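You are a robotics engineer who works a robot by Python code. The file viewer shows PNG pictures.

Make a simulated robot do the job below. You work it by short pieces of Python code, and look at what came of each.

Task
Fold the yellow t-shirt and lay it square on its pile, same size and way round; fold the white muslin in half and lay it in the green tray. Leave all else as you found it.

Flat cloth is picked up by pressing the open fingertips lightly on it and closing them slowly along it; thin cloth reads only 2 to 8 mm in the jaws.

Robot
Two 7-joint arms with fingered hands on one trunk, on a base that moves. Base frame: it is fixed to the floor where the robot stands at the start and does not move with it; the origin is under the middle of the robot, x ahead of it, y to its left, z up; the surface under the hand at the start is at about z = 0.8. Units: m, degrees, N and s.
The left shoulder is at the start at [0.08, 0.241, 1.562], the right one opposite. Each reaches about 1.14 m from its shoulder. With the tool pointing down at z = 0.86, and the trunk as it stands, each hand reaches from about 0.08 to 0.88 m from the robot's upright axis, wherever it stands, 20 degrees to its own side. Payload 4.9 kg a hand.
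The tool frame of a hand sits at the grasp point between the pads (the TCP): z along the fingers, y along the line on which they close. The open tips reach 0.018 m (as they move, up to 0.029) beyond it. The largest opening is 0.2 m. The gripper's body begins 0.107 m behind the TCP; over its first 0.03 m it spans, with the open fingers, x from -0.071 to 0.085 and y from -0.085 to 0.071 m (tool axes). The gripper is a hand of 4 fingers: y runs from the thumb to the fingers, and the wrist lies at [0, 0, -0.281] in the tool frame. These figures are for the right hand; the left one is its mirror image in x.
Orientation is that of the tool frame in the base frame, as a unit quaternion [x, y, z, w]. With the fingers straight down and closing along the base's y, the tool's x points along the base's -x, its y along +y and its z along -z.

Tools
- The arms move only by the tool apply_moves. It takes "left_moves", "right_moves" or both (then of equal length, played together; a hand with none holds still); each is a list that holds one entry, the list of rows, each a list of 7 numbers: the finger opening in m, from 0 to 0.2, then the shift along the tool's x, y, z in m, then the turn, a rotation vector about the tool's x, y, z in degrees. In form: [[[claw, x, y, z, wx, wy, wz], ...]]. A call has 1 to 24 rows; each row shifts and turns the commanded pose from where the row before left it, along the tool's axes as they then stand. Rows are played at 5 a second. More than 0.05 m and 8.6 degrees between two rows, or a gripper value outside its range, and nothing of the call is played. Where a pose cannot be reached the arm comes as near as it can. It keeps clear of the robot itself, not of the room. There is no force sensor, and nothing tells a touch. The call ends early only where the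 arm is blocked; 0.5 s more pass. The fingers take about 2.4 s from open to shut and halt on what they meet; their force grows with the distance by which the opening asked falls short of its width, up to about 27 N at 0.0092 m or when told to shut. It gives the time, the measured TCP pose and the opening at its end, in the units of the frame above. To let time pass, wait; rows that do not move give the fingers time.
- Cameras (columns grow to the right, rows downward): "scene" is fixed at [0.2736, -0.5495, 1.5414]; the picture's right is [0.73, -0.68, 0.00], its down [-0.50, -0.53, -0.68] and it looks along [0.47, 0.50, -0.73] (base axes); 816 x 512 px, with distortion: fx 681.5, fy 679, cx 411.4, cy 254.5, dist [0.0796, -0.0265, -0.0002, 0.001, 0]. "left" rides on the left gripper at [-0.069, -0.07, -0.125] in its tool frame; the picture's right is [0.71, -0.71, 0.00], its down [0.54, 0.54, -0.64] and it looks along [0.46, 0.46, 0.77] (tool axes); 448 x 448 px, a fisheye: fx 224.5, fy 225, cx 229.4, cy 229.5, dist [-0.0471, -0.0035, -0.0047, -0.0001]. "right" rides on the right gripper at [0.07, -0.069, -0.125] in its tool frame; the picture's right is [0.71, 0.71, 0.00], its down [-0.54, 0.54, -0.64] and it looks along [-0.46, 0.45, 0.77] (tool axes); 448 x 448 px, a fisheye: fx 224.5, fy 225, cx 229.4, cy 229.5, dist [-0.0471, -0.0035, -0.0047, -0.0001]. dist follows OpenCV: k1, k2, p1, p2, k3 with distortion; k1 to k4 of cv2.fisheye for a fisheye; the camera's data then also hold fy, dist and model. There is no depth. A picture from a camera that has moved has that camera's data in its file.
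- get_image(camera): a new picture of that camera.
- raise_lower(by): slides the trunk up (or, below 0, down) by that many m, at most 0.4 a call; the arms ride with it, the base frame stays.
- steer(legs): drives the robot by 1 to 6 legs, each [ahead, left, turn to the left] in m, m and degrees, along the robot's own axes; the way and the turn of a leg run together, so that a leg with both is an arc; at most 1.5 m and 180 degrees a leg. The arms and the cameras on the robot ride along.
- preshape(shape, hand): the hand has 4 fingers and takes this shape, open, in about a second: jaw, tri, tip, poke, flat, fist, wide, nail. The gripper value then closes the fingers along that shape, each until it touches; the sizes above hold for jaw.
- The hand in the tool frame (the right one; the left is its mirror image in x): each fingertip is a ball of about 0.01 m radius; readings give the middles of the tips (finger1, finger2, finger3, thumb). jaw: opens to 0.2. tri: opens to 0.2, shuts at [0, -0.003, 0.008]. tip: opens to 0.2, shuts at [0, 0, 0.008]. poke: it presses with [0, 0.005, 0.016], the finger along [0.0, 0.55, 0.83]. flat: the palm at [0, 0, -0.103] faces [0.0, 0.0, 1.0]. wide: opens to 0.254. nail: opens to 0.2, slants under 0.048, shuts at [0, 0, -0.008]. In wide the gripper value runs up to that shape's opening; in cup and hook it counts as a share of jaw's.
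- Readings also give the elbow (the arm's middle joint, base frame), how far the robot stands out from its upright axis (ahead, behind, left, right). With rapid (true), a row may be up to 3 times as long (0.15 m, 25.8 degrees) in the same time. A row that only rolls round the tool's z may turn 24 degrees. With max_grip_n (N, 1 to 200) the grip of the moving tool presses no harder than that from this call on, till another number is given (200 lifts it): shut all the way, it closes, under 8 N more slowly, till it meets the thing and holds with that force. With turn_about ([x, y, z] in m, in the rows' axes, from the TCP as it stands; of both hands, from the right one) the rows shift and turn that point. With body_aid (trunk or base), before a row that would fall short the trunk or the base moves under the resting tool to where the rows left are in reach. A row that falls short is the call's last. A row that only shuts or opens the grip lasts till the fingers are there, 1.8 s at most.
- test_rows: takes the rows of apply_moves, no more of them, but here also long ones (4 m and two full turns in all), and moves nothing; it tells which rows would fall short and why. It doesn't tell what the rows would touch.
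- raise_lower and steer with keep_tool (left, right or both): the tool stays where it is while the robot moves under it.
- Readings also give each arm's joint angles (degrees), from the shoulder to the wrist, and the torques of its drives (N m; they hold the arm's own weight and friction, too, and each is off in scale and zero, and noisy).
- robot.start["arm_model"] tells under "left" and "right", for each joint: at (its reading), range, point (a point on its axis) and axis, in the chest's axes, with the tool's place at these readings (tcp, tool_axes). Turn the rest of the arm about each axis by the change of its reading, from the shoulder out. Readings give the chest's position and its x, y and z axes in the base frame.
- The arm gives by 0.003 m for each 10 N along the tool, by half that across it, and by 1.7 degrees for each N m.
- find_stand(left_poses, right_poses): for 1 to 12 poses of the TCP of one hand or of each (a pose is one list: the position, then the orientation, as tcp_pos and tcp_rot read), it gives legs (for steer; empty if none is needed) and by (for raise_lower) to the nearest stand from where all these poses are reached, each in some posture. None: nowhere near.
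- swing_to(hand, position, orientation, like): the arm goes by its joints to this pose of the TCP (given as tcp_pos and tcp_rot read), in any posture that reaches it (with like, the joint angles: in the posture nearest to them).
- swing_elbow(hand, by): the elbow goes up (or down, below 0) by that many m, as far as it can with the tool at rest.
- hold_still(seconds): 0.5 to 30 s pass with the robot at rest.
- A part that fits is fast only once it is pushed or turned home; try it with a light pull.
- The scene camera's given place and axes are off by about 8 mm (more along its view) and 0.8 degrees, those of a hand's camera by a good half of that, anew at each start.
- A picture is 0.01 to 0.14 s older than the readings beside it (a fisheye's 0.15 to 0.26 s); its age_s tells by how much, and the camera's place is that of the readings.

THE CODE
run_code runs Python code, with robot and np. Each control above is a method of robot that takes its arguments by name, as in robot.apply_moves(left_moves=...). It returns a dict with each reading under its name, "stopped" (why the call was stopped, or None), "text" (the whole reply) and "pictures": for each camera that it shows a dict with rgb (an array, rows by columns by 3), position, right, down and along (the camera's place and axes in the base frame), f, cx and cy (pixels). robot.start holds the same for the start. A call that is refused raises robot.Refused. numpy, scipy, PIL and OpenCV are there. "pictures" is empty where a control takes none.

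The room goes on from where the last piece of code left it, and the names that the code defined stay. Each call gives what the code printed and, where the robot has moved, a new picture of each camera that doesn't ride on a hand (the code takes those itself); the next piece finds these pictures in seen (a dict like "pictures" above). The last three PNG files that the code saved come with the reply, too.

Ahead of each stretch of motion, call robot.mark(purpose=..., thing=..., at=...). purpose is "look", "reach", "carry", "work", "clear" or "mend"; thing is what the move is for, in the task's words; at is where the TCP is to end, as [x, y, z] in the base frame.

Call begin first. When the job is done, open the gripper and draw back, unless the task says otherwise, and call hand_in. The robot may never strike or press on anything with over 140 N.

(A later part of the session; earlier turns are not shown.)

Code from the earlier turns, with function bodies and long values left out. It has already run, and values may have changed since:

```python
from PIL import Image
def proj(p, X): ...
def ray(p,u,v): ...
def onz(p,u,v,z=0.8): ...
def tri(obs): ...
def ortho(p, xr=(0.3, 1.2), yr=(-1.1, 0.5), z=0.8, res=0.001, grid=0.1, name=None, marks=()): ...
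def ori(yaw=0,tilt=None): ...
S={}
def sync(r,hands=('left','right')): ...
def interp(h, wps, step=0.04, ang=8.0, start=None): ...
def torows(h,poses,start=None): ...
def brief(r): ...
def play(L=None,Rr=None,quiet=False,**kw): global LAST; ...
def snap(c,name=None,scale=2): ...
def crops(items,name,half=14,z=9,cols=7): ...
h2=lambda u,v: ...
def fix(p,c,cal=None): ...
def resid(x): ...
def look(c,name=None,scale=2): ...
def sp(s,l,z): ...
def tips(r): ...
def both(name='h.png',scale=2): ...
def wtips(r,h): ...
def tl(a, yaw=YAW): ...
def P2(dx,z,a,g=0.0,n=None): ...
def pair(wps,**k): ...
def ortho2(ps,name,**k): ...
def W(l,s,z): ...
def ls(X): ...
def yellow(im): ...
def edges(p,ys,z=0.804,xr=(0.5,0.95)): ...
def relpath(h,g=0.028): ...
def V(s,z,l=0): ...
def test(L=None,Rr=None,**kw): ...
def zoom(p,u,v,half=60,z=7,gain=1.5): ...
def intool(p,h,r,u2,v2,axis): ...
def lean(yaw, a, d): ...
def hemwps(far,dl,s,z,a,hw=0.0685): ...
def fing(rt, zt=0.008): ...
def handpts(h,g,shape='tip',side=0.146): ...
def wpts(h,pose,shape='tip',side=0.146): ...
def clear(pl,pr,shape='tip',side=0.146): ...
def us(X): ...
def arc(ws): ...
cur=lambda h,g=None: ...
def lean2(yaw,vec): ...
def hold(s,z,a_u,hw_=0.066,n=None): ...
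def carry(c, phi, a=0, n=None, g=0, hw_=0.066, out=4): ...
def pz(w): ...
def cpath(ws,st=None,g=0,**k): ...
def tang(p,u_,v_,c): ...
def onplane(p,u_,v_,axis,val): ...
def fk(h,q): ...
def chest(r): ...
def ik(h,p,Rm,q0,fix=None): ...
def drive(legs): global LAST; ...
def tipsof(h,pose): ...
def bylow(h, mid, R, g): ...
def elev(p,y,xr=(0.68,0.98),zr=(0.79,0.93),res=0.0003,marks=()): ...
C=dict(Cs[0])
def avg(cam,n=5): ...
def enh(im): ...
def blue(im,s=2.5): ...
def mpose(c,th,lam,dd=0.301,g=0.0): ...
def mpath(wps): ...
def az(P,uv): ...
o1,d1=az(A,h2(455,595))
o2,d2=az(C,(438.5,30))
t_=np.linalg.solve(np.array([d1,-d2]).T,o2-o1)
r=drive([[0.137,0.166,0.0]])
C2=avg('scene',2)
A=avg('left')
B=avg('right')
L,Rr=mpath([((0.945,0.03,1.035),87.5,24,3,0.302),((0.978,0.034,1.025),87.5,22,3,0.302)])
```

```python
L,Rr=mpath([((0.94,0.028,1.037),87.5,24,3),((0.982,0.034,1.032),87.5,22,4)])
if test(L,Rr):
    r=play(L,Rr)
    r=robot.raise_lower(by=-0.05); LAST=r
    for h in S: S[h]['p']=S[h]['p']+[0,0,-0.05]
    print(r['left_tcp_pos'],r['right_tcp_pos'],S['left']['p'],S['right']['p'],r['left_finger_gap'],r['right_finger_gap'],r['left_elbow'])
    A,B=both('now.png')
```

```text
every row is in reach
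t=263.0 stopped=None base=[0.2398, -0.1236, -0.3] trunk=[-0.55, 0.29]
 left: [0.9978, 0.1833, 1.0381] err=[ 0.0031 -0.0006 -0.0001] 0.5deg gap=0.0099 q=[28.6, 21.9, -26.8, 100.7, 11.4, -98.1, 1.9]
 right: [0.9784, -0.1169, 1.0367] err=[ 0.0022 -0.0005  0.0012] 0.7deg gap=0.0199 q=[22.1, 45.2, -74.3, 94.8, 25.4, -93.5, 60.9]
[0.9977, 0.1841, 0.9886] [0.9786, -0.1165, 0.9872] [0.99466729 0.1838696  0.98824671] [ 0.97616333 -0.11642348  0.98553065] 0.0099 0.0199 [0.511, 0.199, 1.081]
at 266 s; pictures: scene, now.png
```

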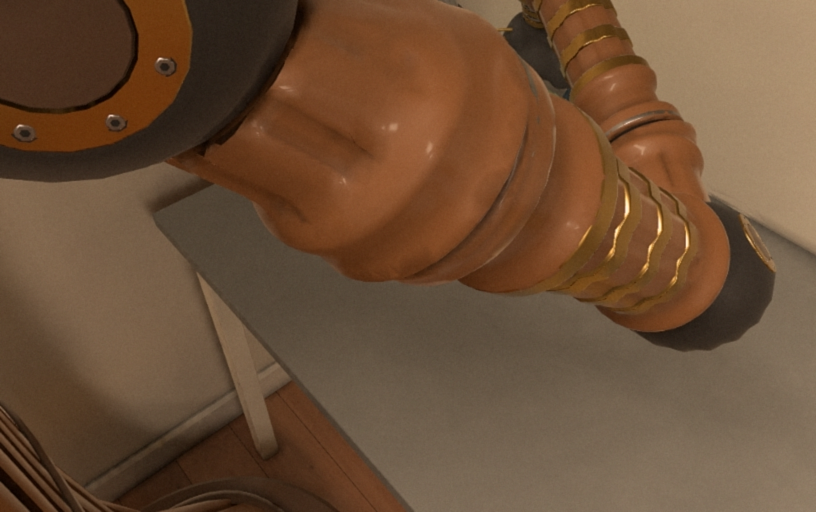

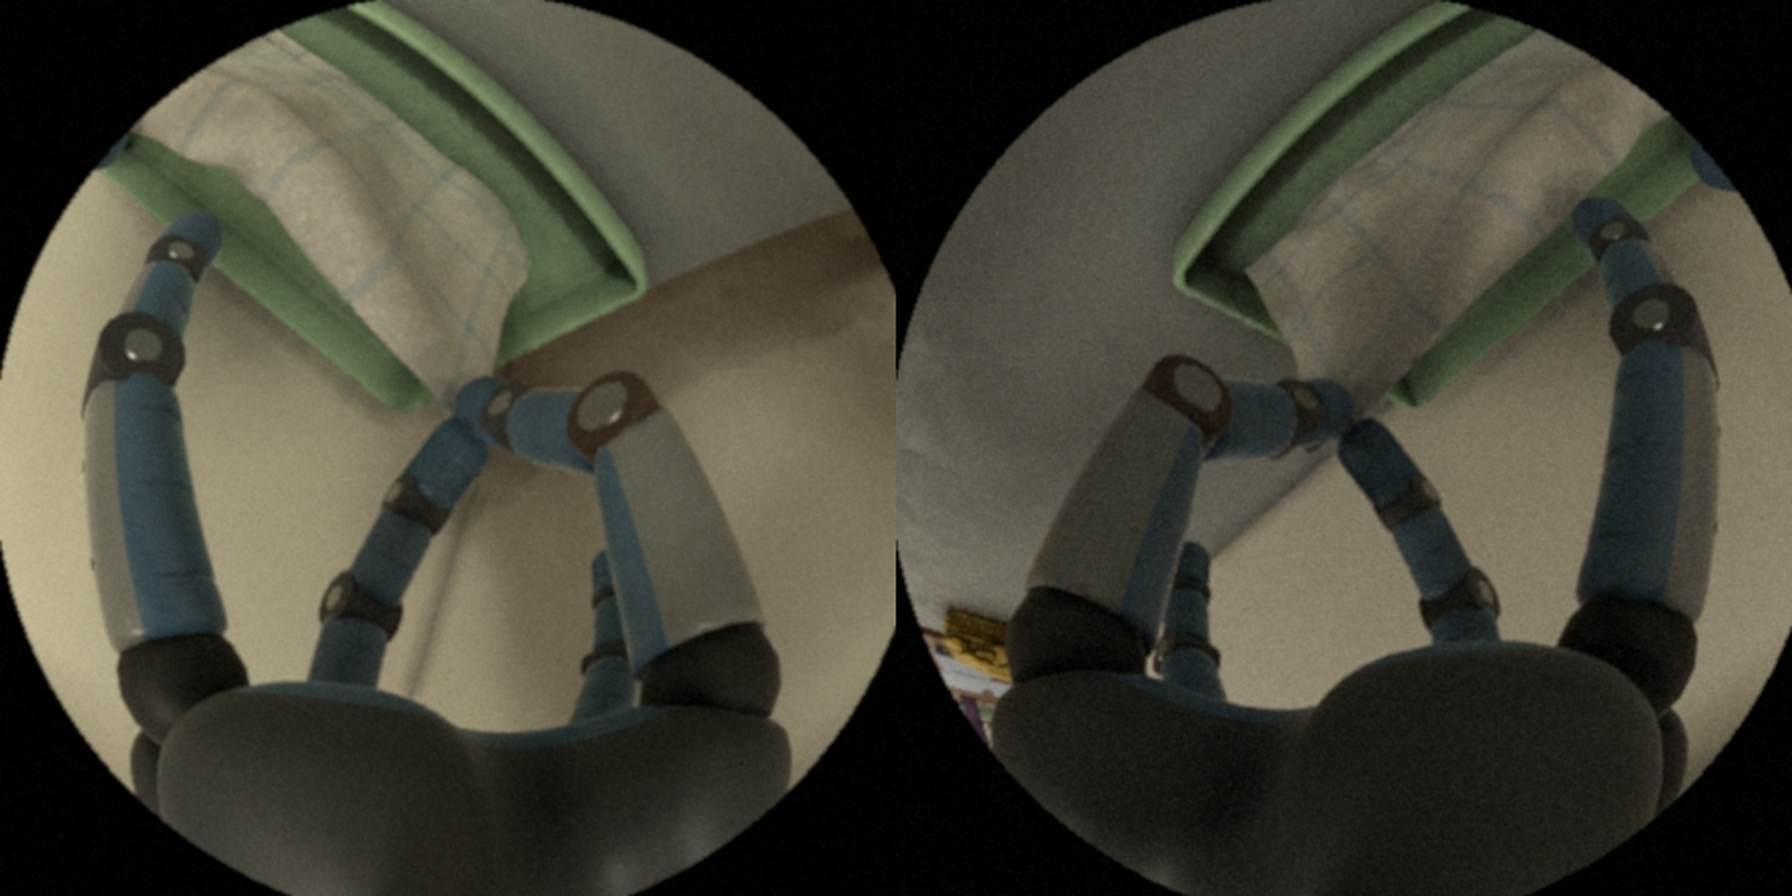

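```python
L,Rr=mpath([((0.972,0.034,0.966),87.5,22,2),((1.017,0.034,0.948),87.5,21,4),((1.045,0.033,0.922),87.5,20,2)])
if test(L,Rr):
    r=play(L,Rr)
    A=avg('left',3); B=avg('right',3)
    Image.fromarray(np.hstack([A['rgb'],B['rgb']])).resize((1792,896),Image.LANCZOS).save('now.png')
    ortho2([A,B],'o.png',xr=(0.9,1.12),yr=(-0.2,0.27),z=0.808,res=0.0004,grid=0.02)
```

```text
every row is in reach
t=267.9 stopped=None base=[0.2398, -0.1236, -0.3] trunk=[-0.5, 0.34]
 left: [1.0609, 0.1827, 0.9279] err=[ 0.003  -0.0002 -0.0001] 0.4deg gap=0.0099 q=[24.9, 28.3, -26.8, 82.9, 12.9, -87.8, 2.8]
 right: [1.041, -0.1184, 0.9265] err=[ 0.0017 -0.001   0.001 ] 0.5deg gap=0.0197 q=[15.9, 48.0, -71.7, 76.8, 28.7, -82.5, 56.1]
at 268 s; pictures: scene, now.png, o.png
```

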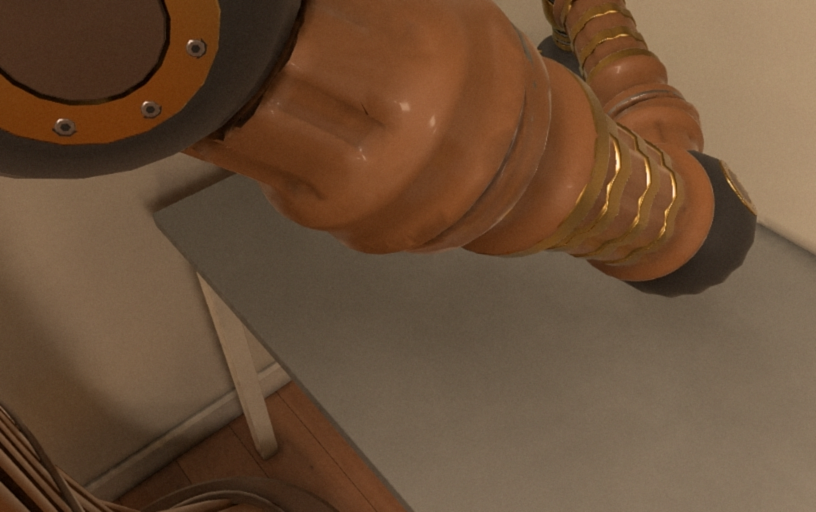

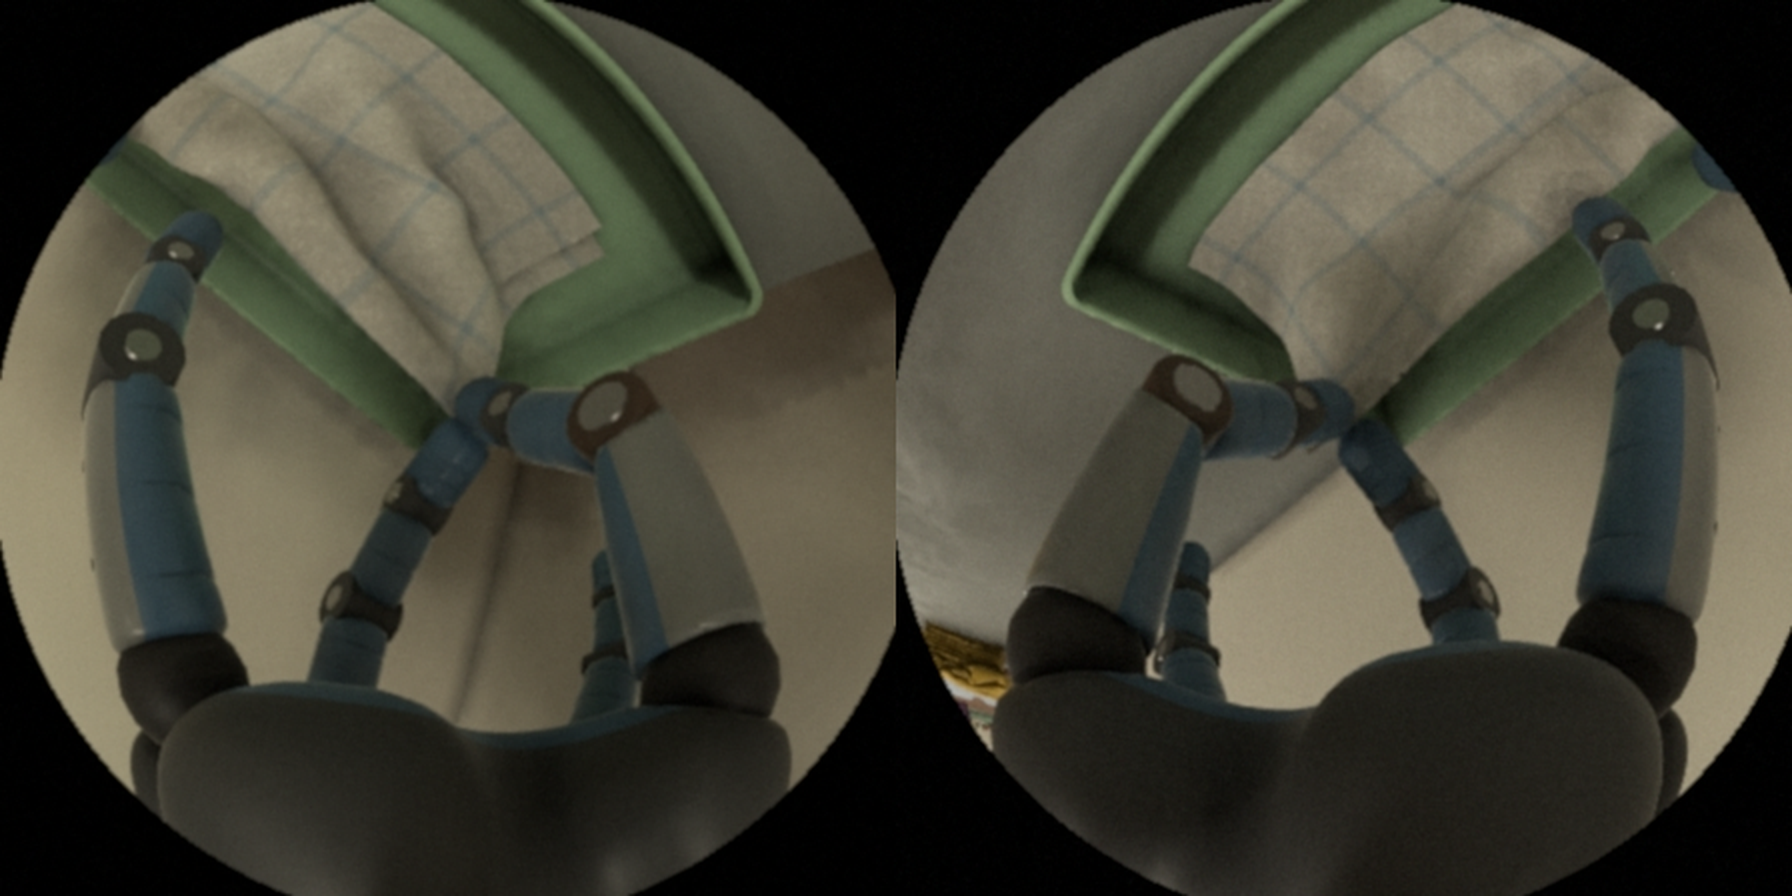

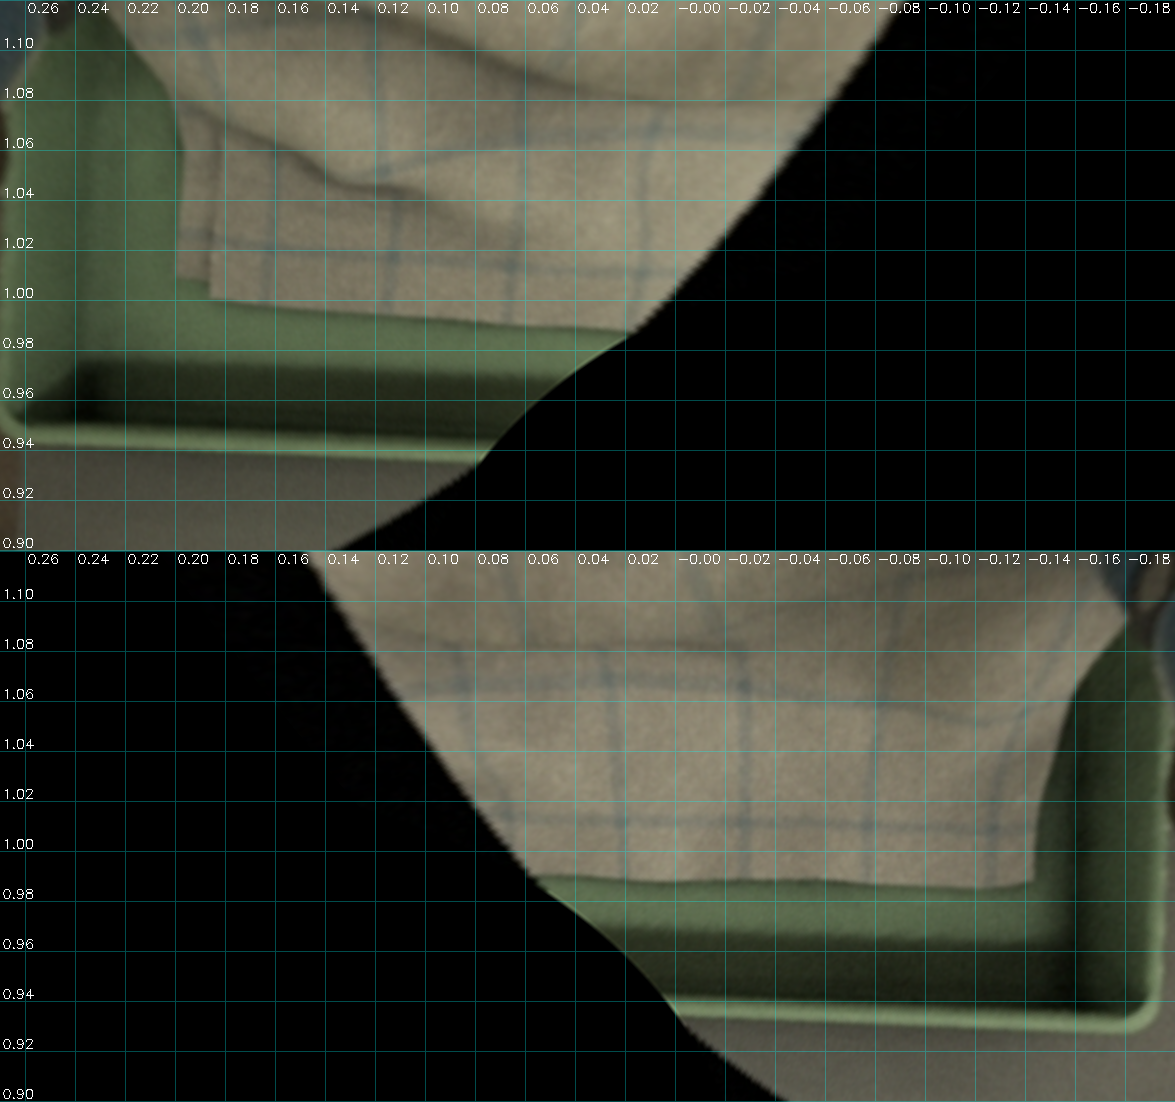

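```python
L,Rr=mpath([((1.085,0.035,0.887),87.5,20,3),((1.115,0.035,0.848),87.5,20,4)])
print(L[-1][0],Rr[-1][0])
if test(L,Rr):
    r=play(L,Rr); print(wtips(r,'left'),wtips(r,'right'),r['left_elbow'])
    A=avg('left',3); B=avg('right',3)
    Image.fromarray(np.hstack([A['rgb'],B['rgb']])).resize((1792,896),Image.LANCZOS).save('now.png')
    ortho2([A,B],'o.png',xr=(0.92,1.2),yr=(-0.2,0.27),z=0.81,res=0.0004,grid=0.02)
```

```text
[1.12788136 0.18486026 0.85402939] [ 1.10928599 -0.11542884  0.85150301]
every row is in reach
t=270.8 stopped=None base=[0.2398, -0.1236, -0.3] trunk=[-0.5, 0.34]
 left: [1.1307, 0.1843, 0.8532] err=[ 0.0028 -0.0006 -0.0008] 0.4deg gap=0.0099 q=[19.0, 37.2, -25.6, 57.5, 15.4, -71.5, 2.0]
 right: [1.112, -0.1162, 0.8537] err=[ 0.0027 -0.0008  0.0022] 0.5deg gap=0.0197 q=[3.9, 51.8, -66.5, 49.2, 32.1, -66.1, 48.9]
[[1.13075744 0.06840424 0.84945045]
 [1.12609582 0.18695318 0.85273943]
 [1.13347792 0.30054778 0.84509347]
 [1.11775294 0.18455631 0.84112946]] [[ 1.12164456e+00 -6.43576120e-04  8.49340489e-01]
 [ 1.11992484e+00 -1.16451131e-01  8.55608882e-01]
 [ 1.10666508e+00 -2.32148410e-01  8.46968374e-01]
 [ 1.10306753e+00 -1.15726914e-01  8.45788168e-01]] [0.615, 0.198, 1.148]
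at 274 s; pictures: scene, now.png, o.png
```

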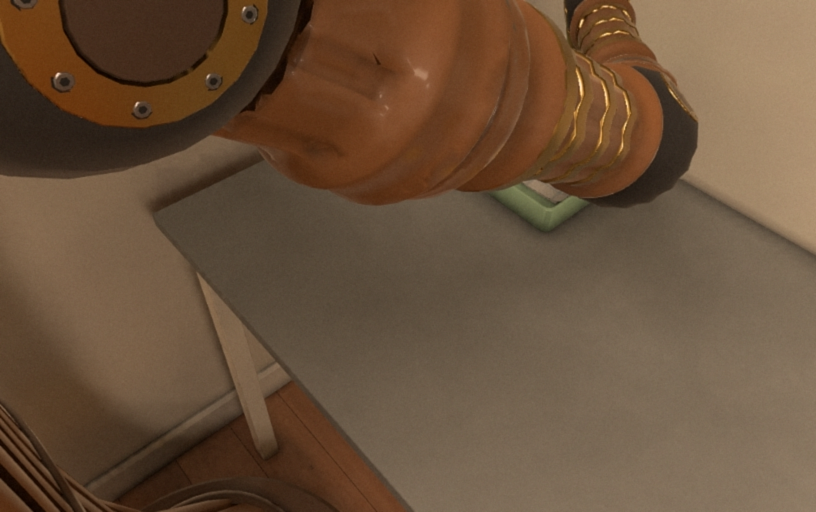

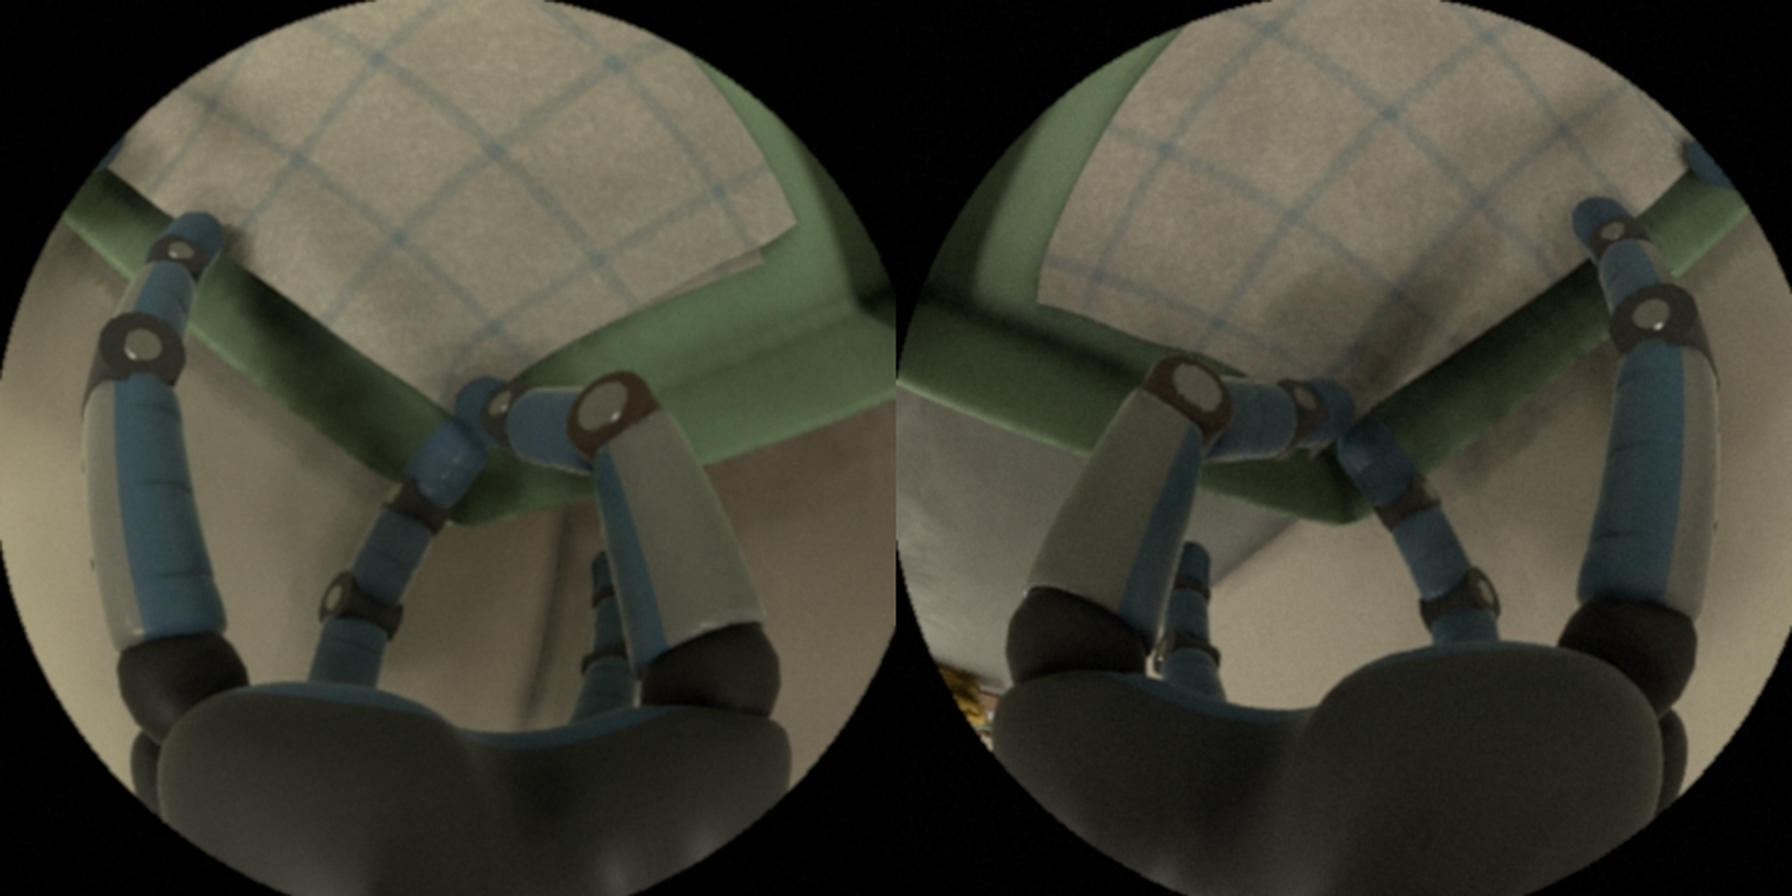

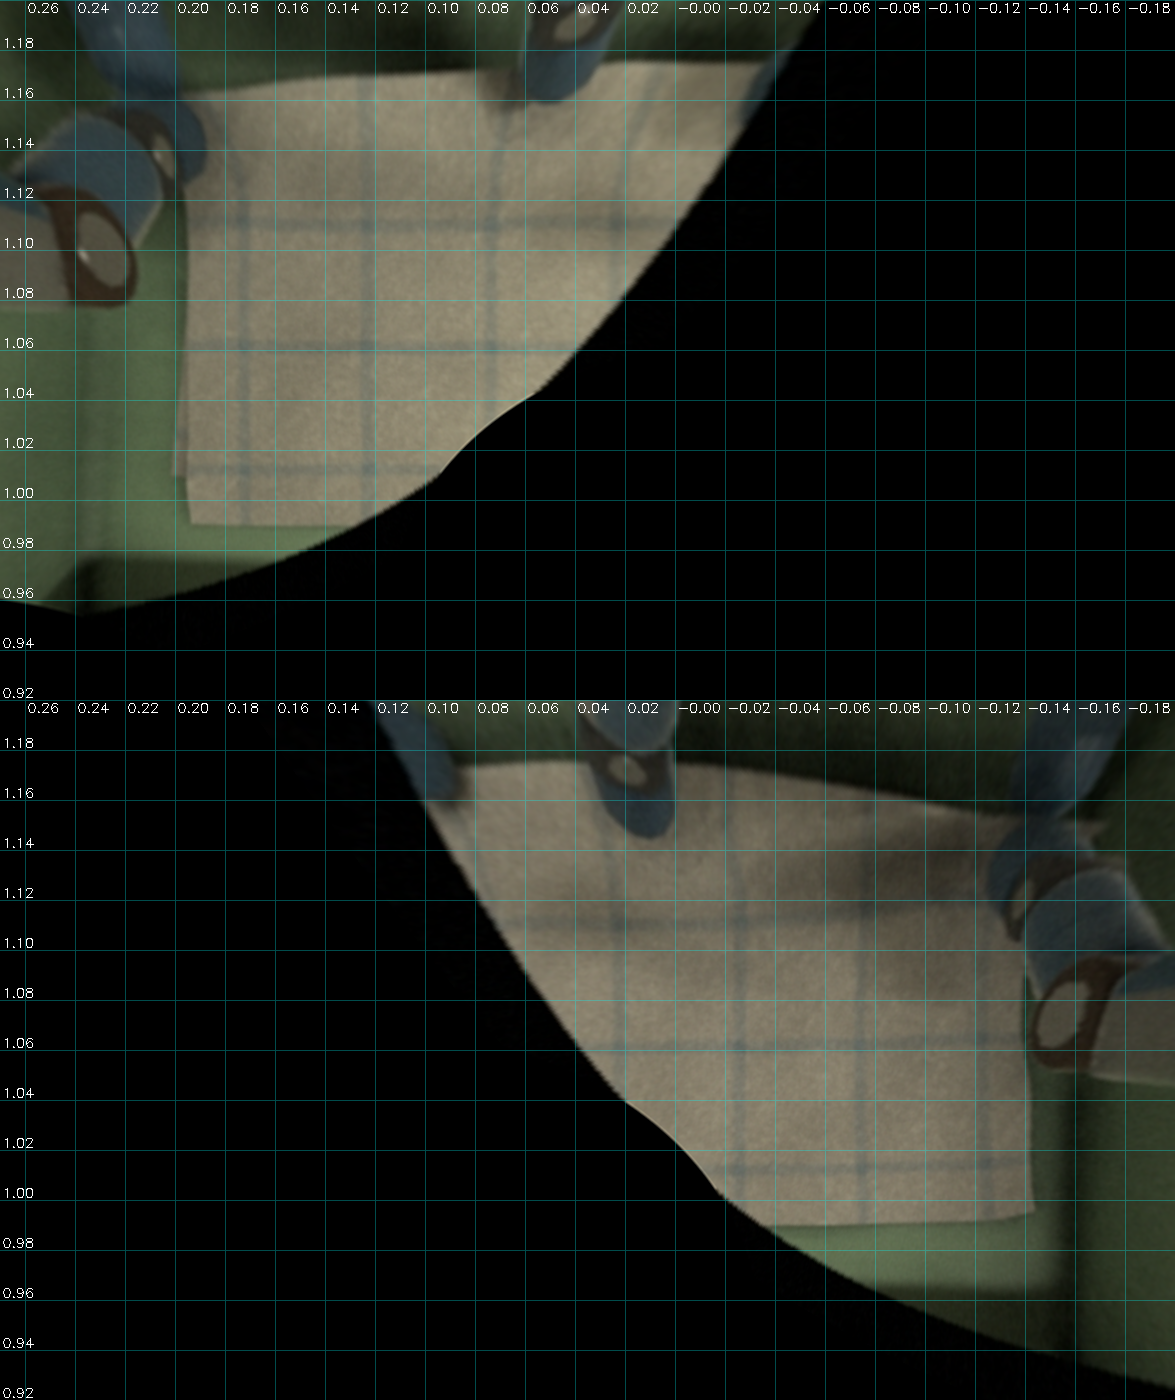

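```python
robot.mark(purpose='clear',thing='white muslin',at=[1.07,-0.13,0.99])
bk=np.array([-np.sin(np.radians(87.5)),np.cos(np.radians(87.5)),0])
Rl_=lean(87.5-178+7,20,bk); Rr_=lean(87.5-181+7,20,bk)
pl_=S['left']['p'].copy(); pr_=S['right']['p'].copy()
L=interp('left',[(pl_-[0.001,0.001,0.002],Rl_,0.0,2),(pl_-[0.002,0.002,0.002],Rl_,0.03,4),(pl_-[0.002,0.002,0.002],Rl_,0.03,2),(pl_+[-0.006,-0.004,0.04],Rl_,0.034,3),(np.array([1.08,0.175,0.99]),Rl_,0.06,4)])
Rr=interp('right',[(pr_-[0,0,0.002],Rr_,0.0,2),(pr_-[0,0,0.002],Rr_,0.03,4),(pr_-[0,0,0.002],Rr_,0.03,2),(pr_+[-0.004,-0.004,0.04],Rr_,0.034,3),(np.array([1.06,-0.14,0.99]),Rr_,0.06,4)])
print(clear(L,Rr,shape='tip'))
if test(L,Rr):
    r=play(L,Rr); print(wtips(r,'left'),r['left_elbow'])
    A=avg('left',4); B=avg('right',4)
    Image.fromarray(np.hstack([A['rgb'],B['rgb']])).resize((1792,896),Image.LANCZOS).save('now.png')
    ortho2([A,B],'o.png',xr=(0.92,1.2),yr=(-0.2,0.27),z=0.81,res=0.0004,grid=0.02)
```

```text
[0.006 0.023 0.023 0.023 0.023 0.022 0.022 0.022 0.022 0.023 0.023 0.024
 0.026 0.028 0.03 ]
every row is in reach
t=280.2 stopped=None base=[0.2398, -0.1236, -0.3] trunk=[-0.5, 0.34]
 left: [1.0834, 0.1743, 0.991] err=[ 0.0034 -0.0007  0.001 ] 0.6deg gap=0.0588 q=[22.3, 33.5, -25.0, 83.6, 14.2, -93.7, 11.2]
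 right: [1.0613, -0.1418, 0.9919] err=[ 0.0013 -0.0018  0.0019] 0.4deg gap=0.0607 q=[18.2, 52.5, -70.4, 80.3, 32.8, -87.1, 47.7]
[[1.09275414 0.02996849 1.01156153]
 [1.12295378 0.17787342 0.99633937]
 [1.0661861  0.31780918 0.99388539]
 [1.04924243 0.16990872 0.96933697]] [0.589, 0.206, 1.129]
at 280 s; pictures: scene, now.png, o.png
```

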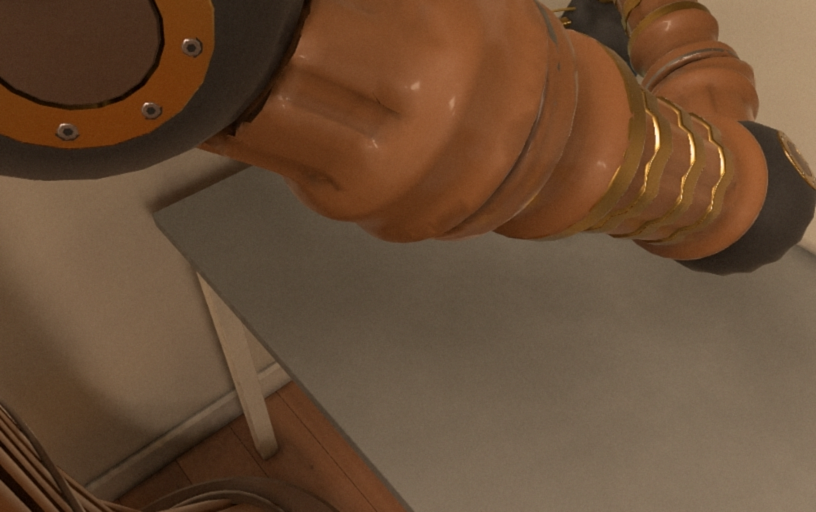

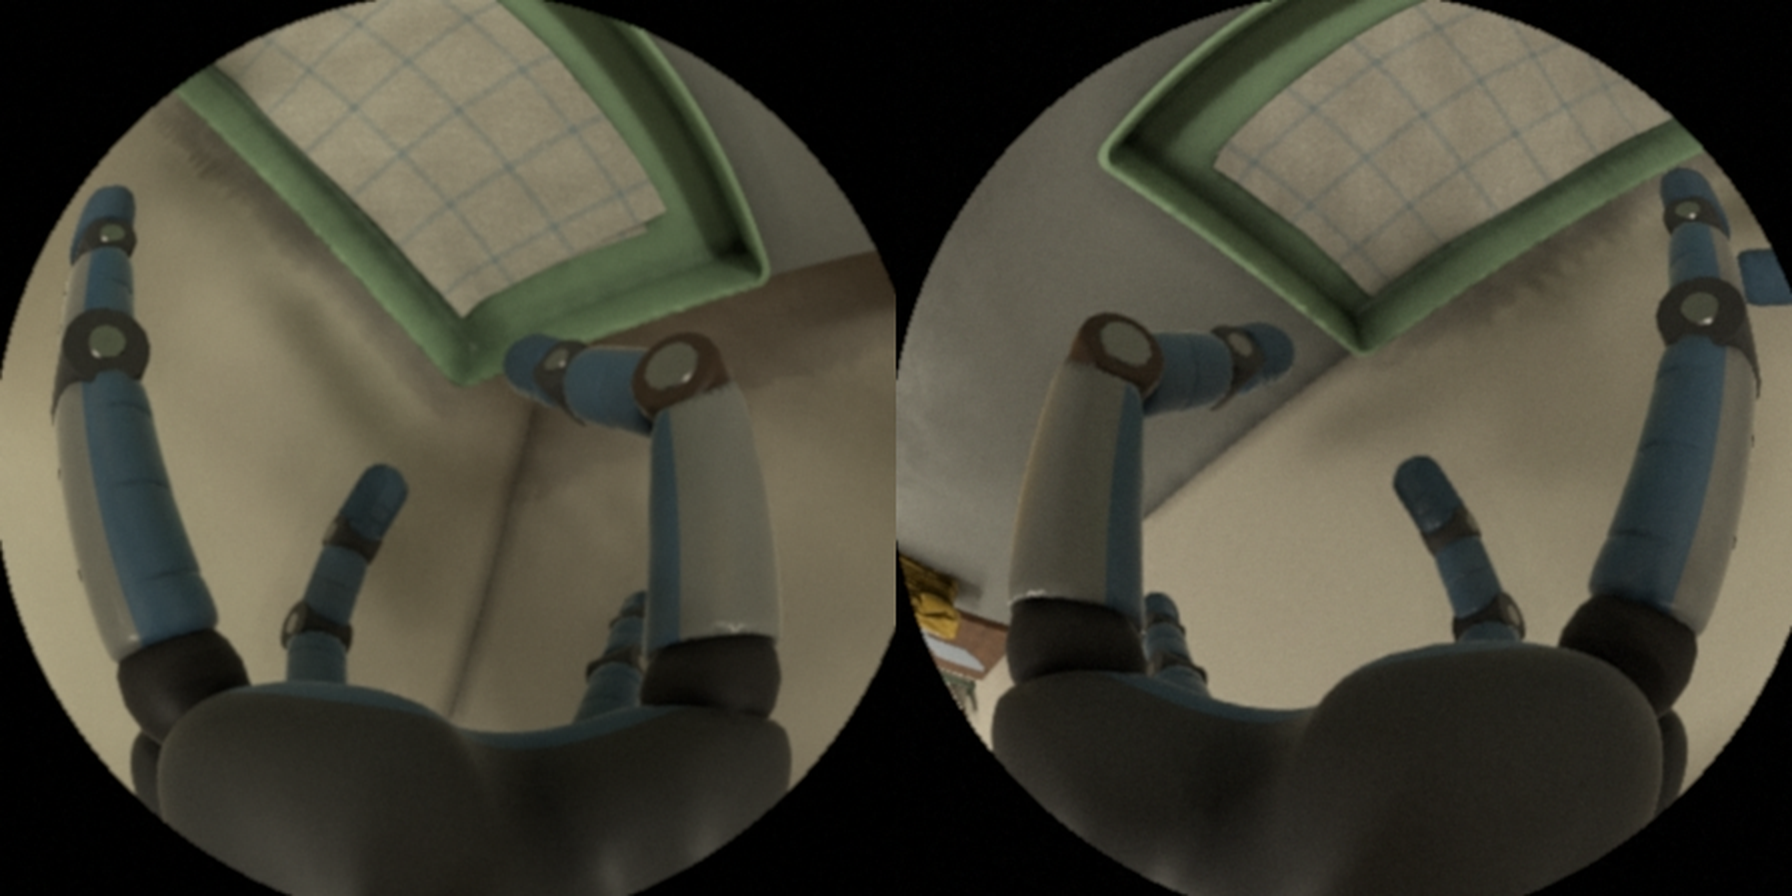

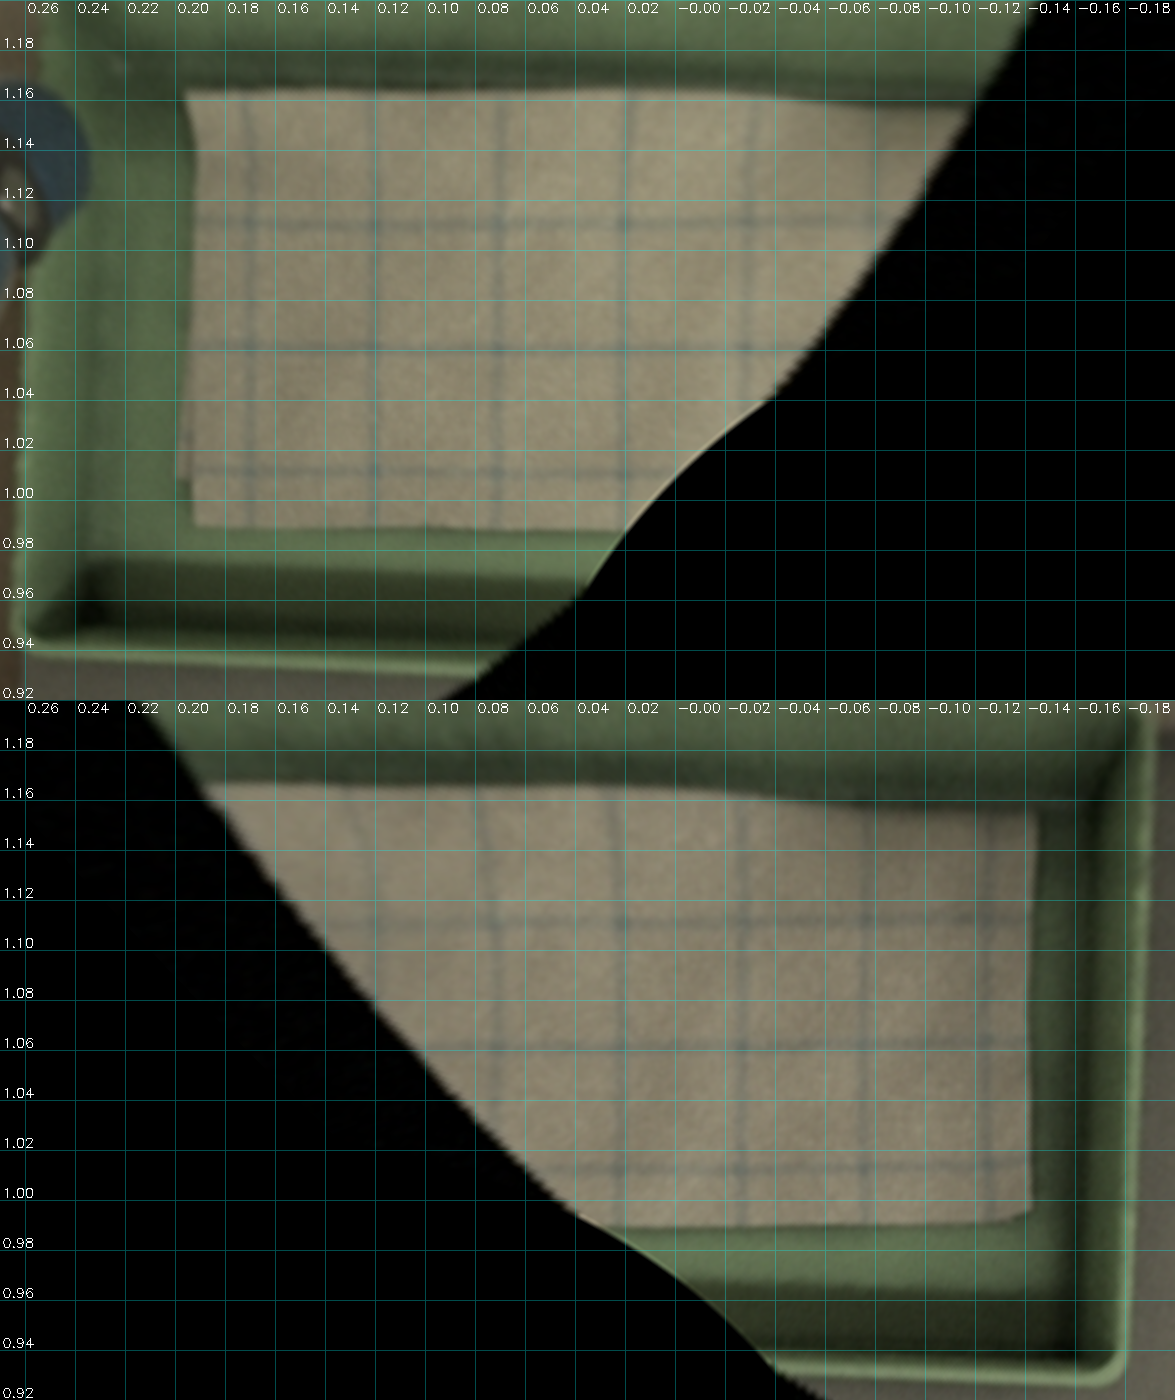

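```python
robot.mark(purpose='clear',thing='white muslin',at=[0.84,-0.24,1.02])
L=interp('left',[(np.array([0.86,0.13,1.02]),lean(-83.5,27,bk),0.14,7)])
Rr=interp('right',[(np.array([0.84,-0.24,1.02]),lean(-86.5,27,bk),0.14,7)])
print(clear(L,Rr,shape='tip').min())
if test(L,Rr):
    r=play(L,Rr); print(r['left_elbow'])
    A=avg('left',4); B=avg('right',6)
    Image.fromarray(np.hstack([A['rgb'],B['rgb']])).resize((1792,896),Image.LANCZOS).save('now.png')
    q_=np.ravel(proj(B,np.array([0.82,-1.05,0.87]))); print(q_)
    Image.fromarray(np.asarray(zoom(B,int(q_[0]),int(q_[1]),half=30,z=12,gain=1.5))).save('z.png')
    ortho2([A,B],'o.png',xr=(0.9,1.22),yr=(-0.2,0.27),z=0.85,res=0.0005,grid=0.02,marks=[(0.9496,0.2414),(1.175,0.23),(1.1595,-0.17),(0.928,-0.161)])
```

```text
0.034
every row is in reach
t=282.1 stopped=None base=[0.2397, -0.1236, -0.3] trunk=[-0.5, 0.34]
 left: [0.8625, 0.1291, 1.0225] err=[ 0.0025 -0.0009  0.0025] 0.4deg gap=0.1304 q=[29.2, 3.6, -27.2, 127.2, 3.6, -103.1, 6.6]
 right: [0.8401, -0.241, 1.0224] err=[ 0.0001 -0.001   0.0024] 0.7deg gap=0.1348 q=[55.8, 38.5, -96.3, 127.1, 17.9, -101.4, 52.4]
[0.391, 0.133, 1.037]
[ 48.21781643 302.68719064]
at 282 s; pictures: scene, now.png, z.png, o.png
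```

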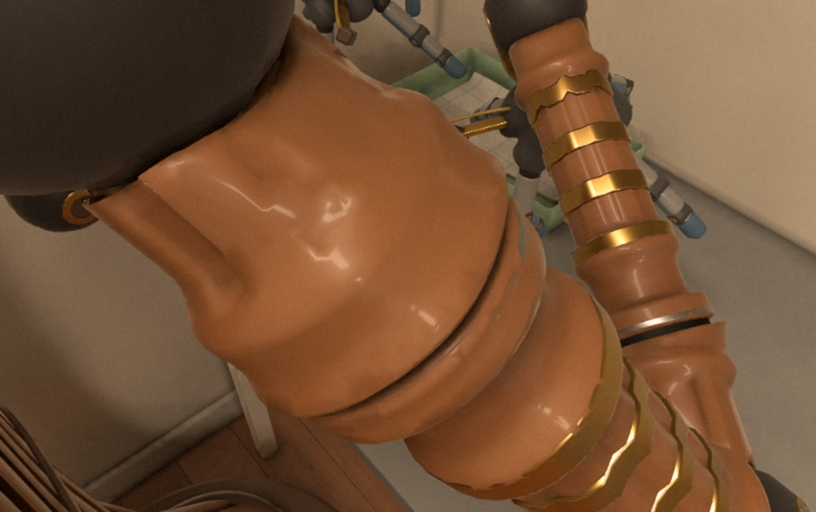

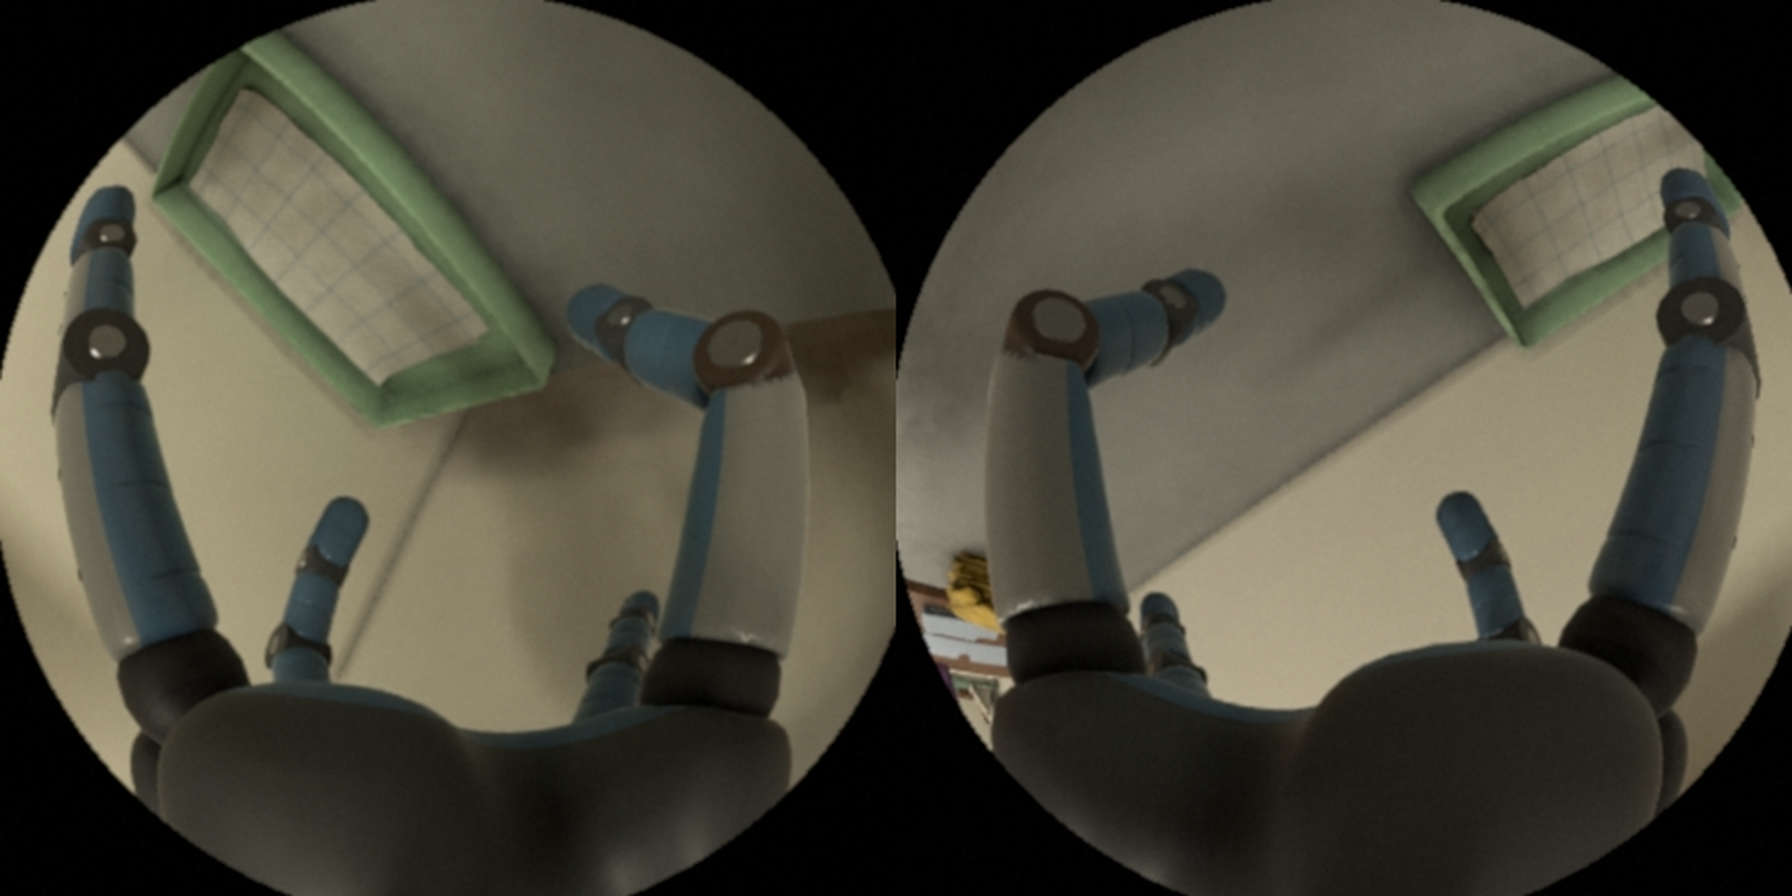

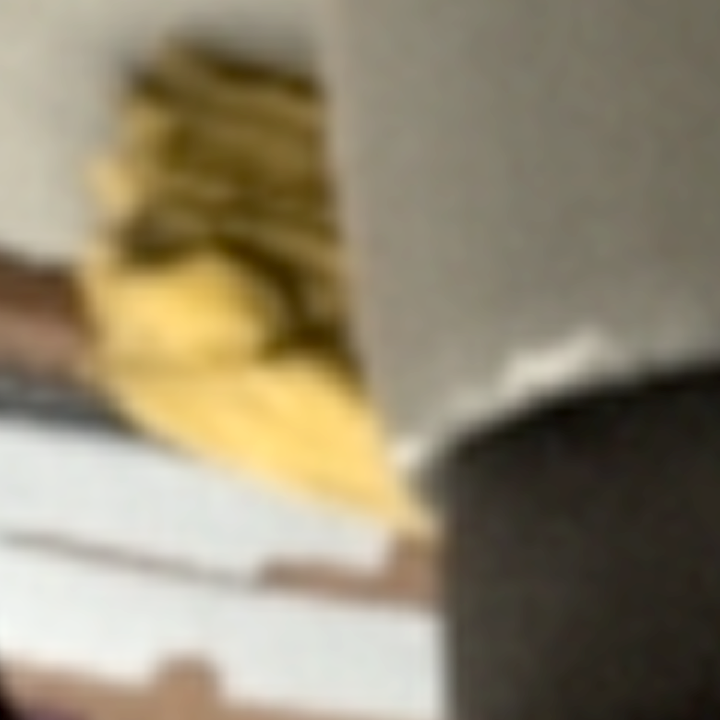

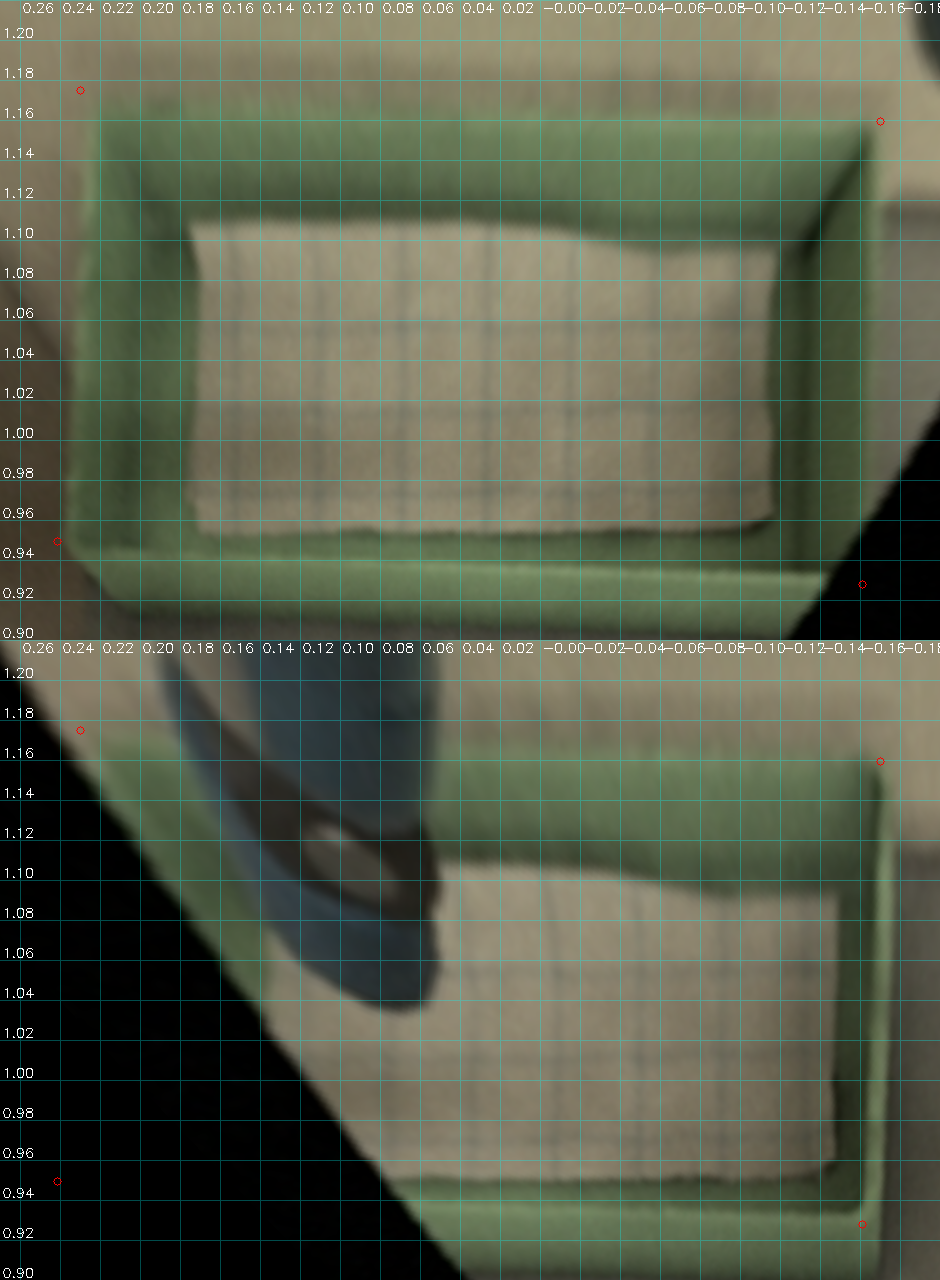

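Request:
hand_in()

```text
Handed in.
```

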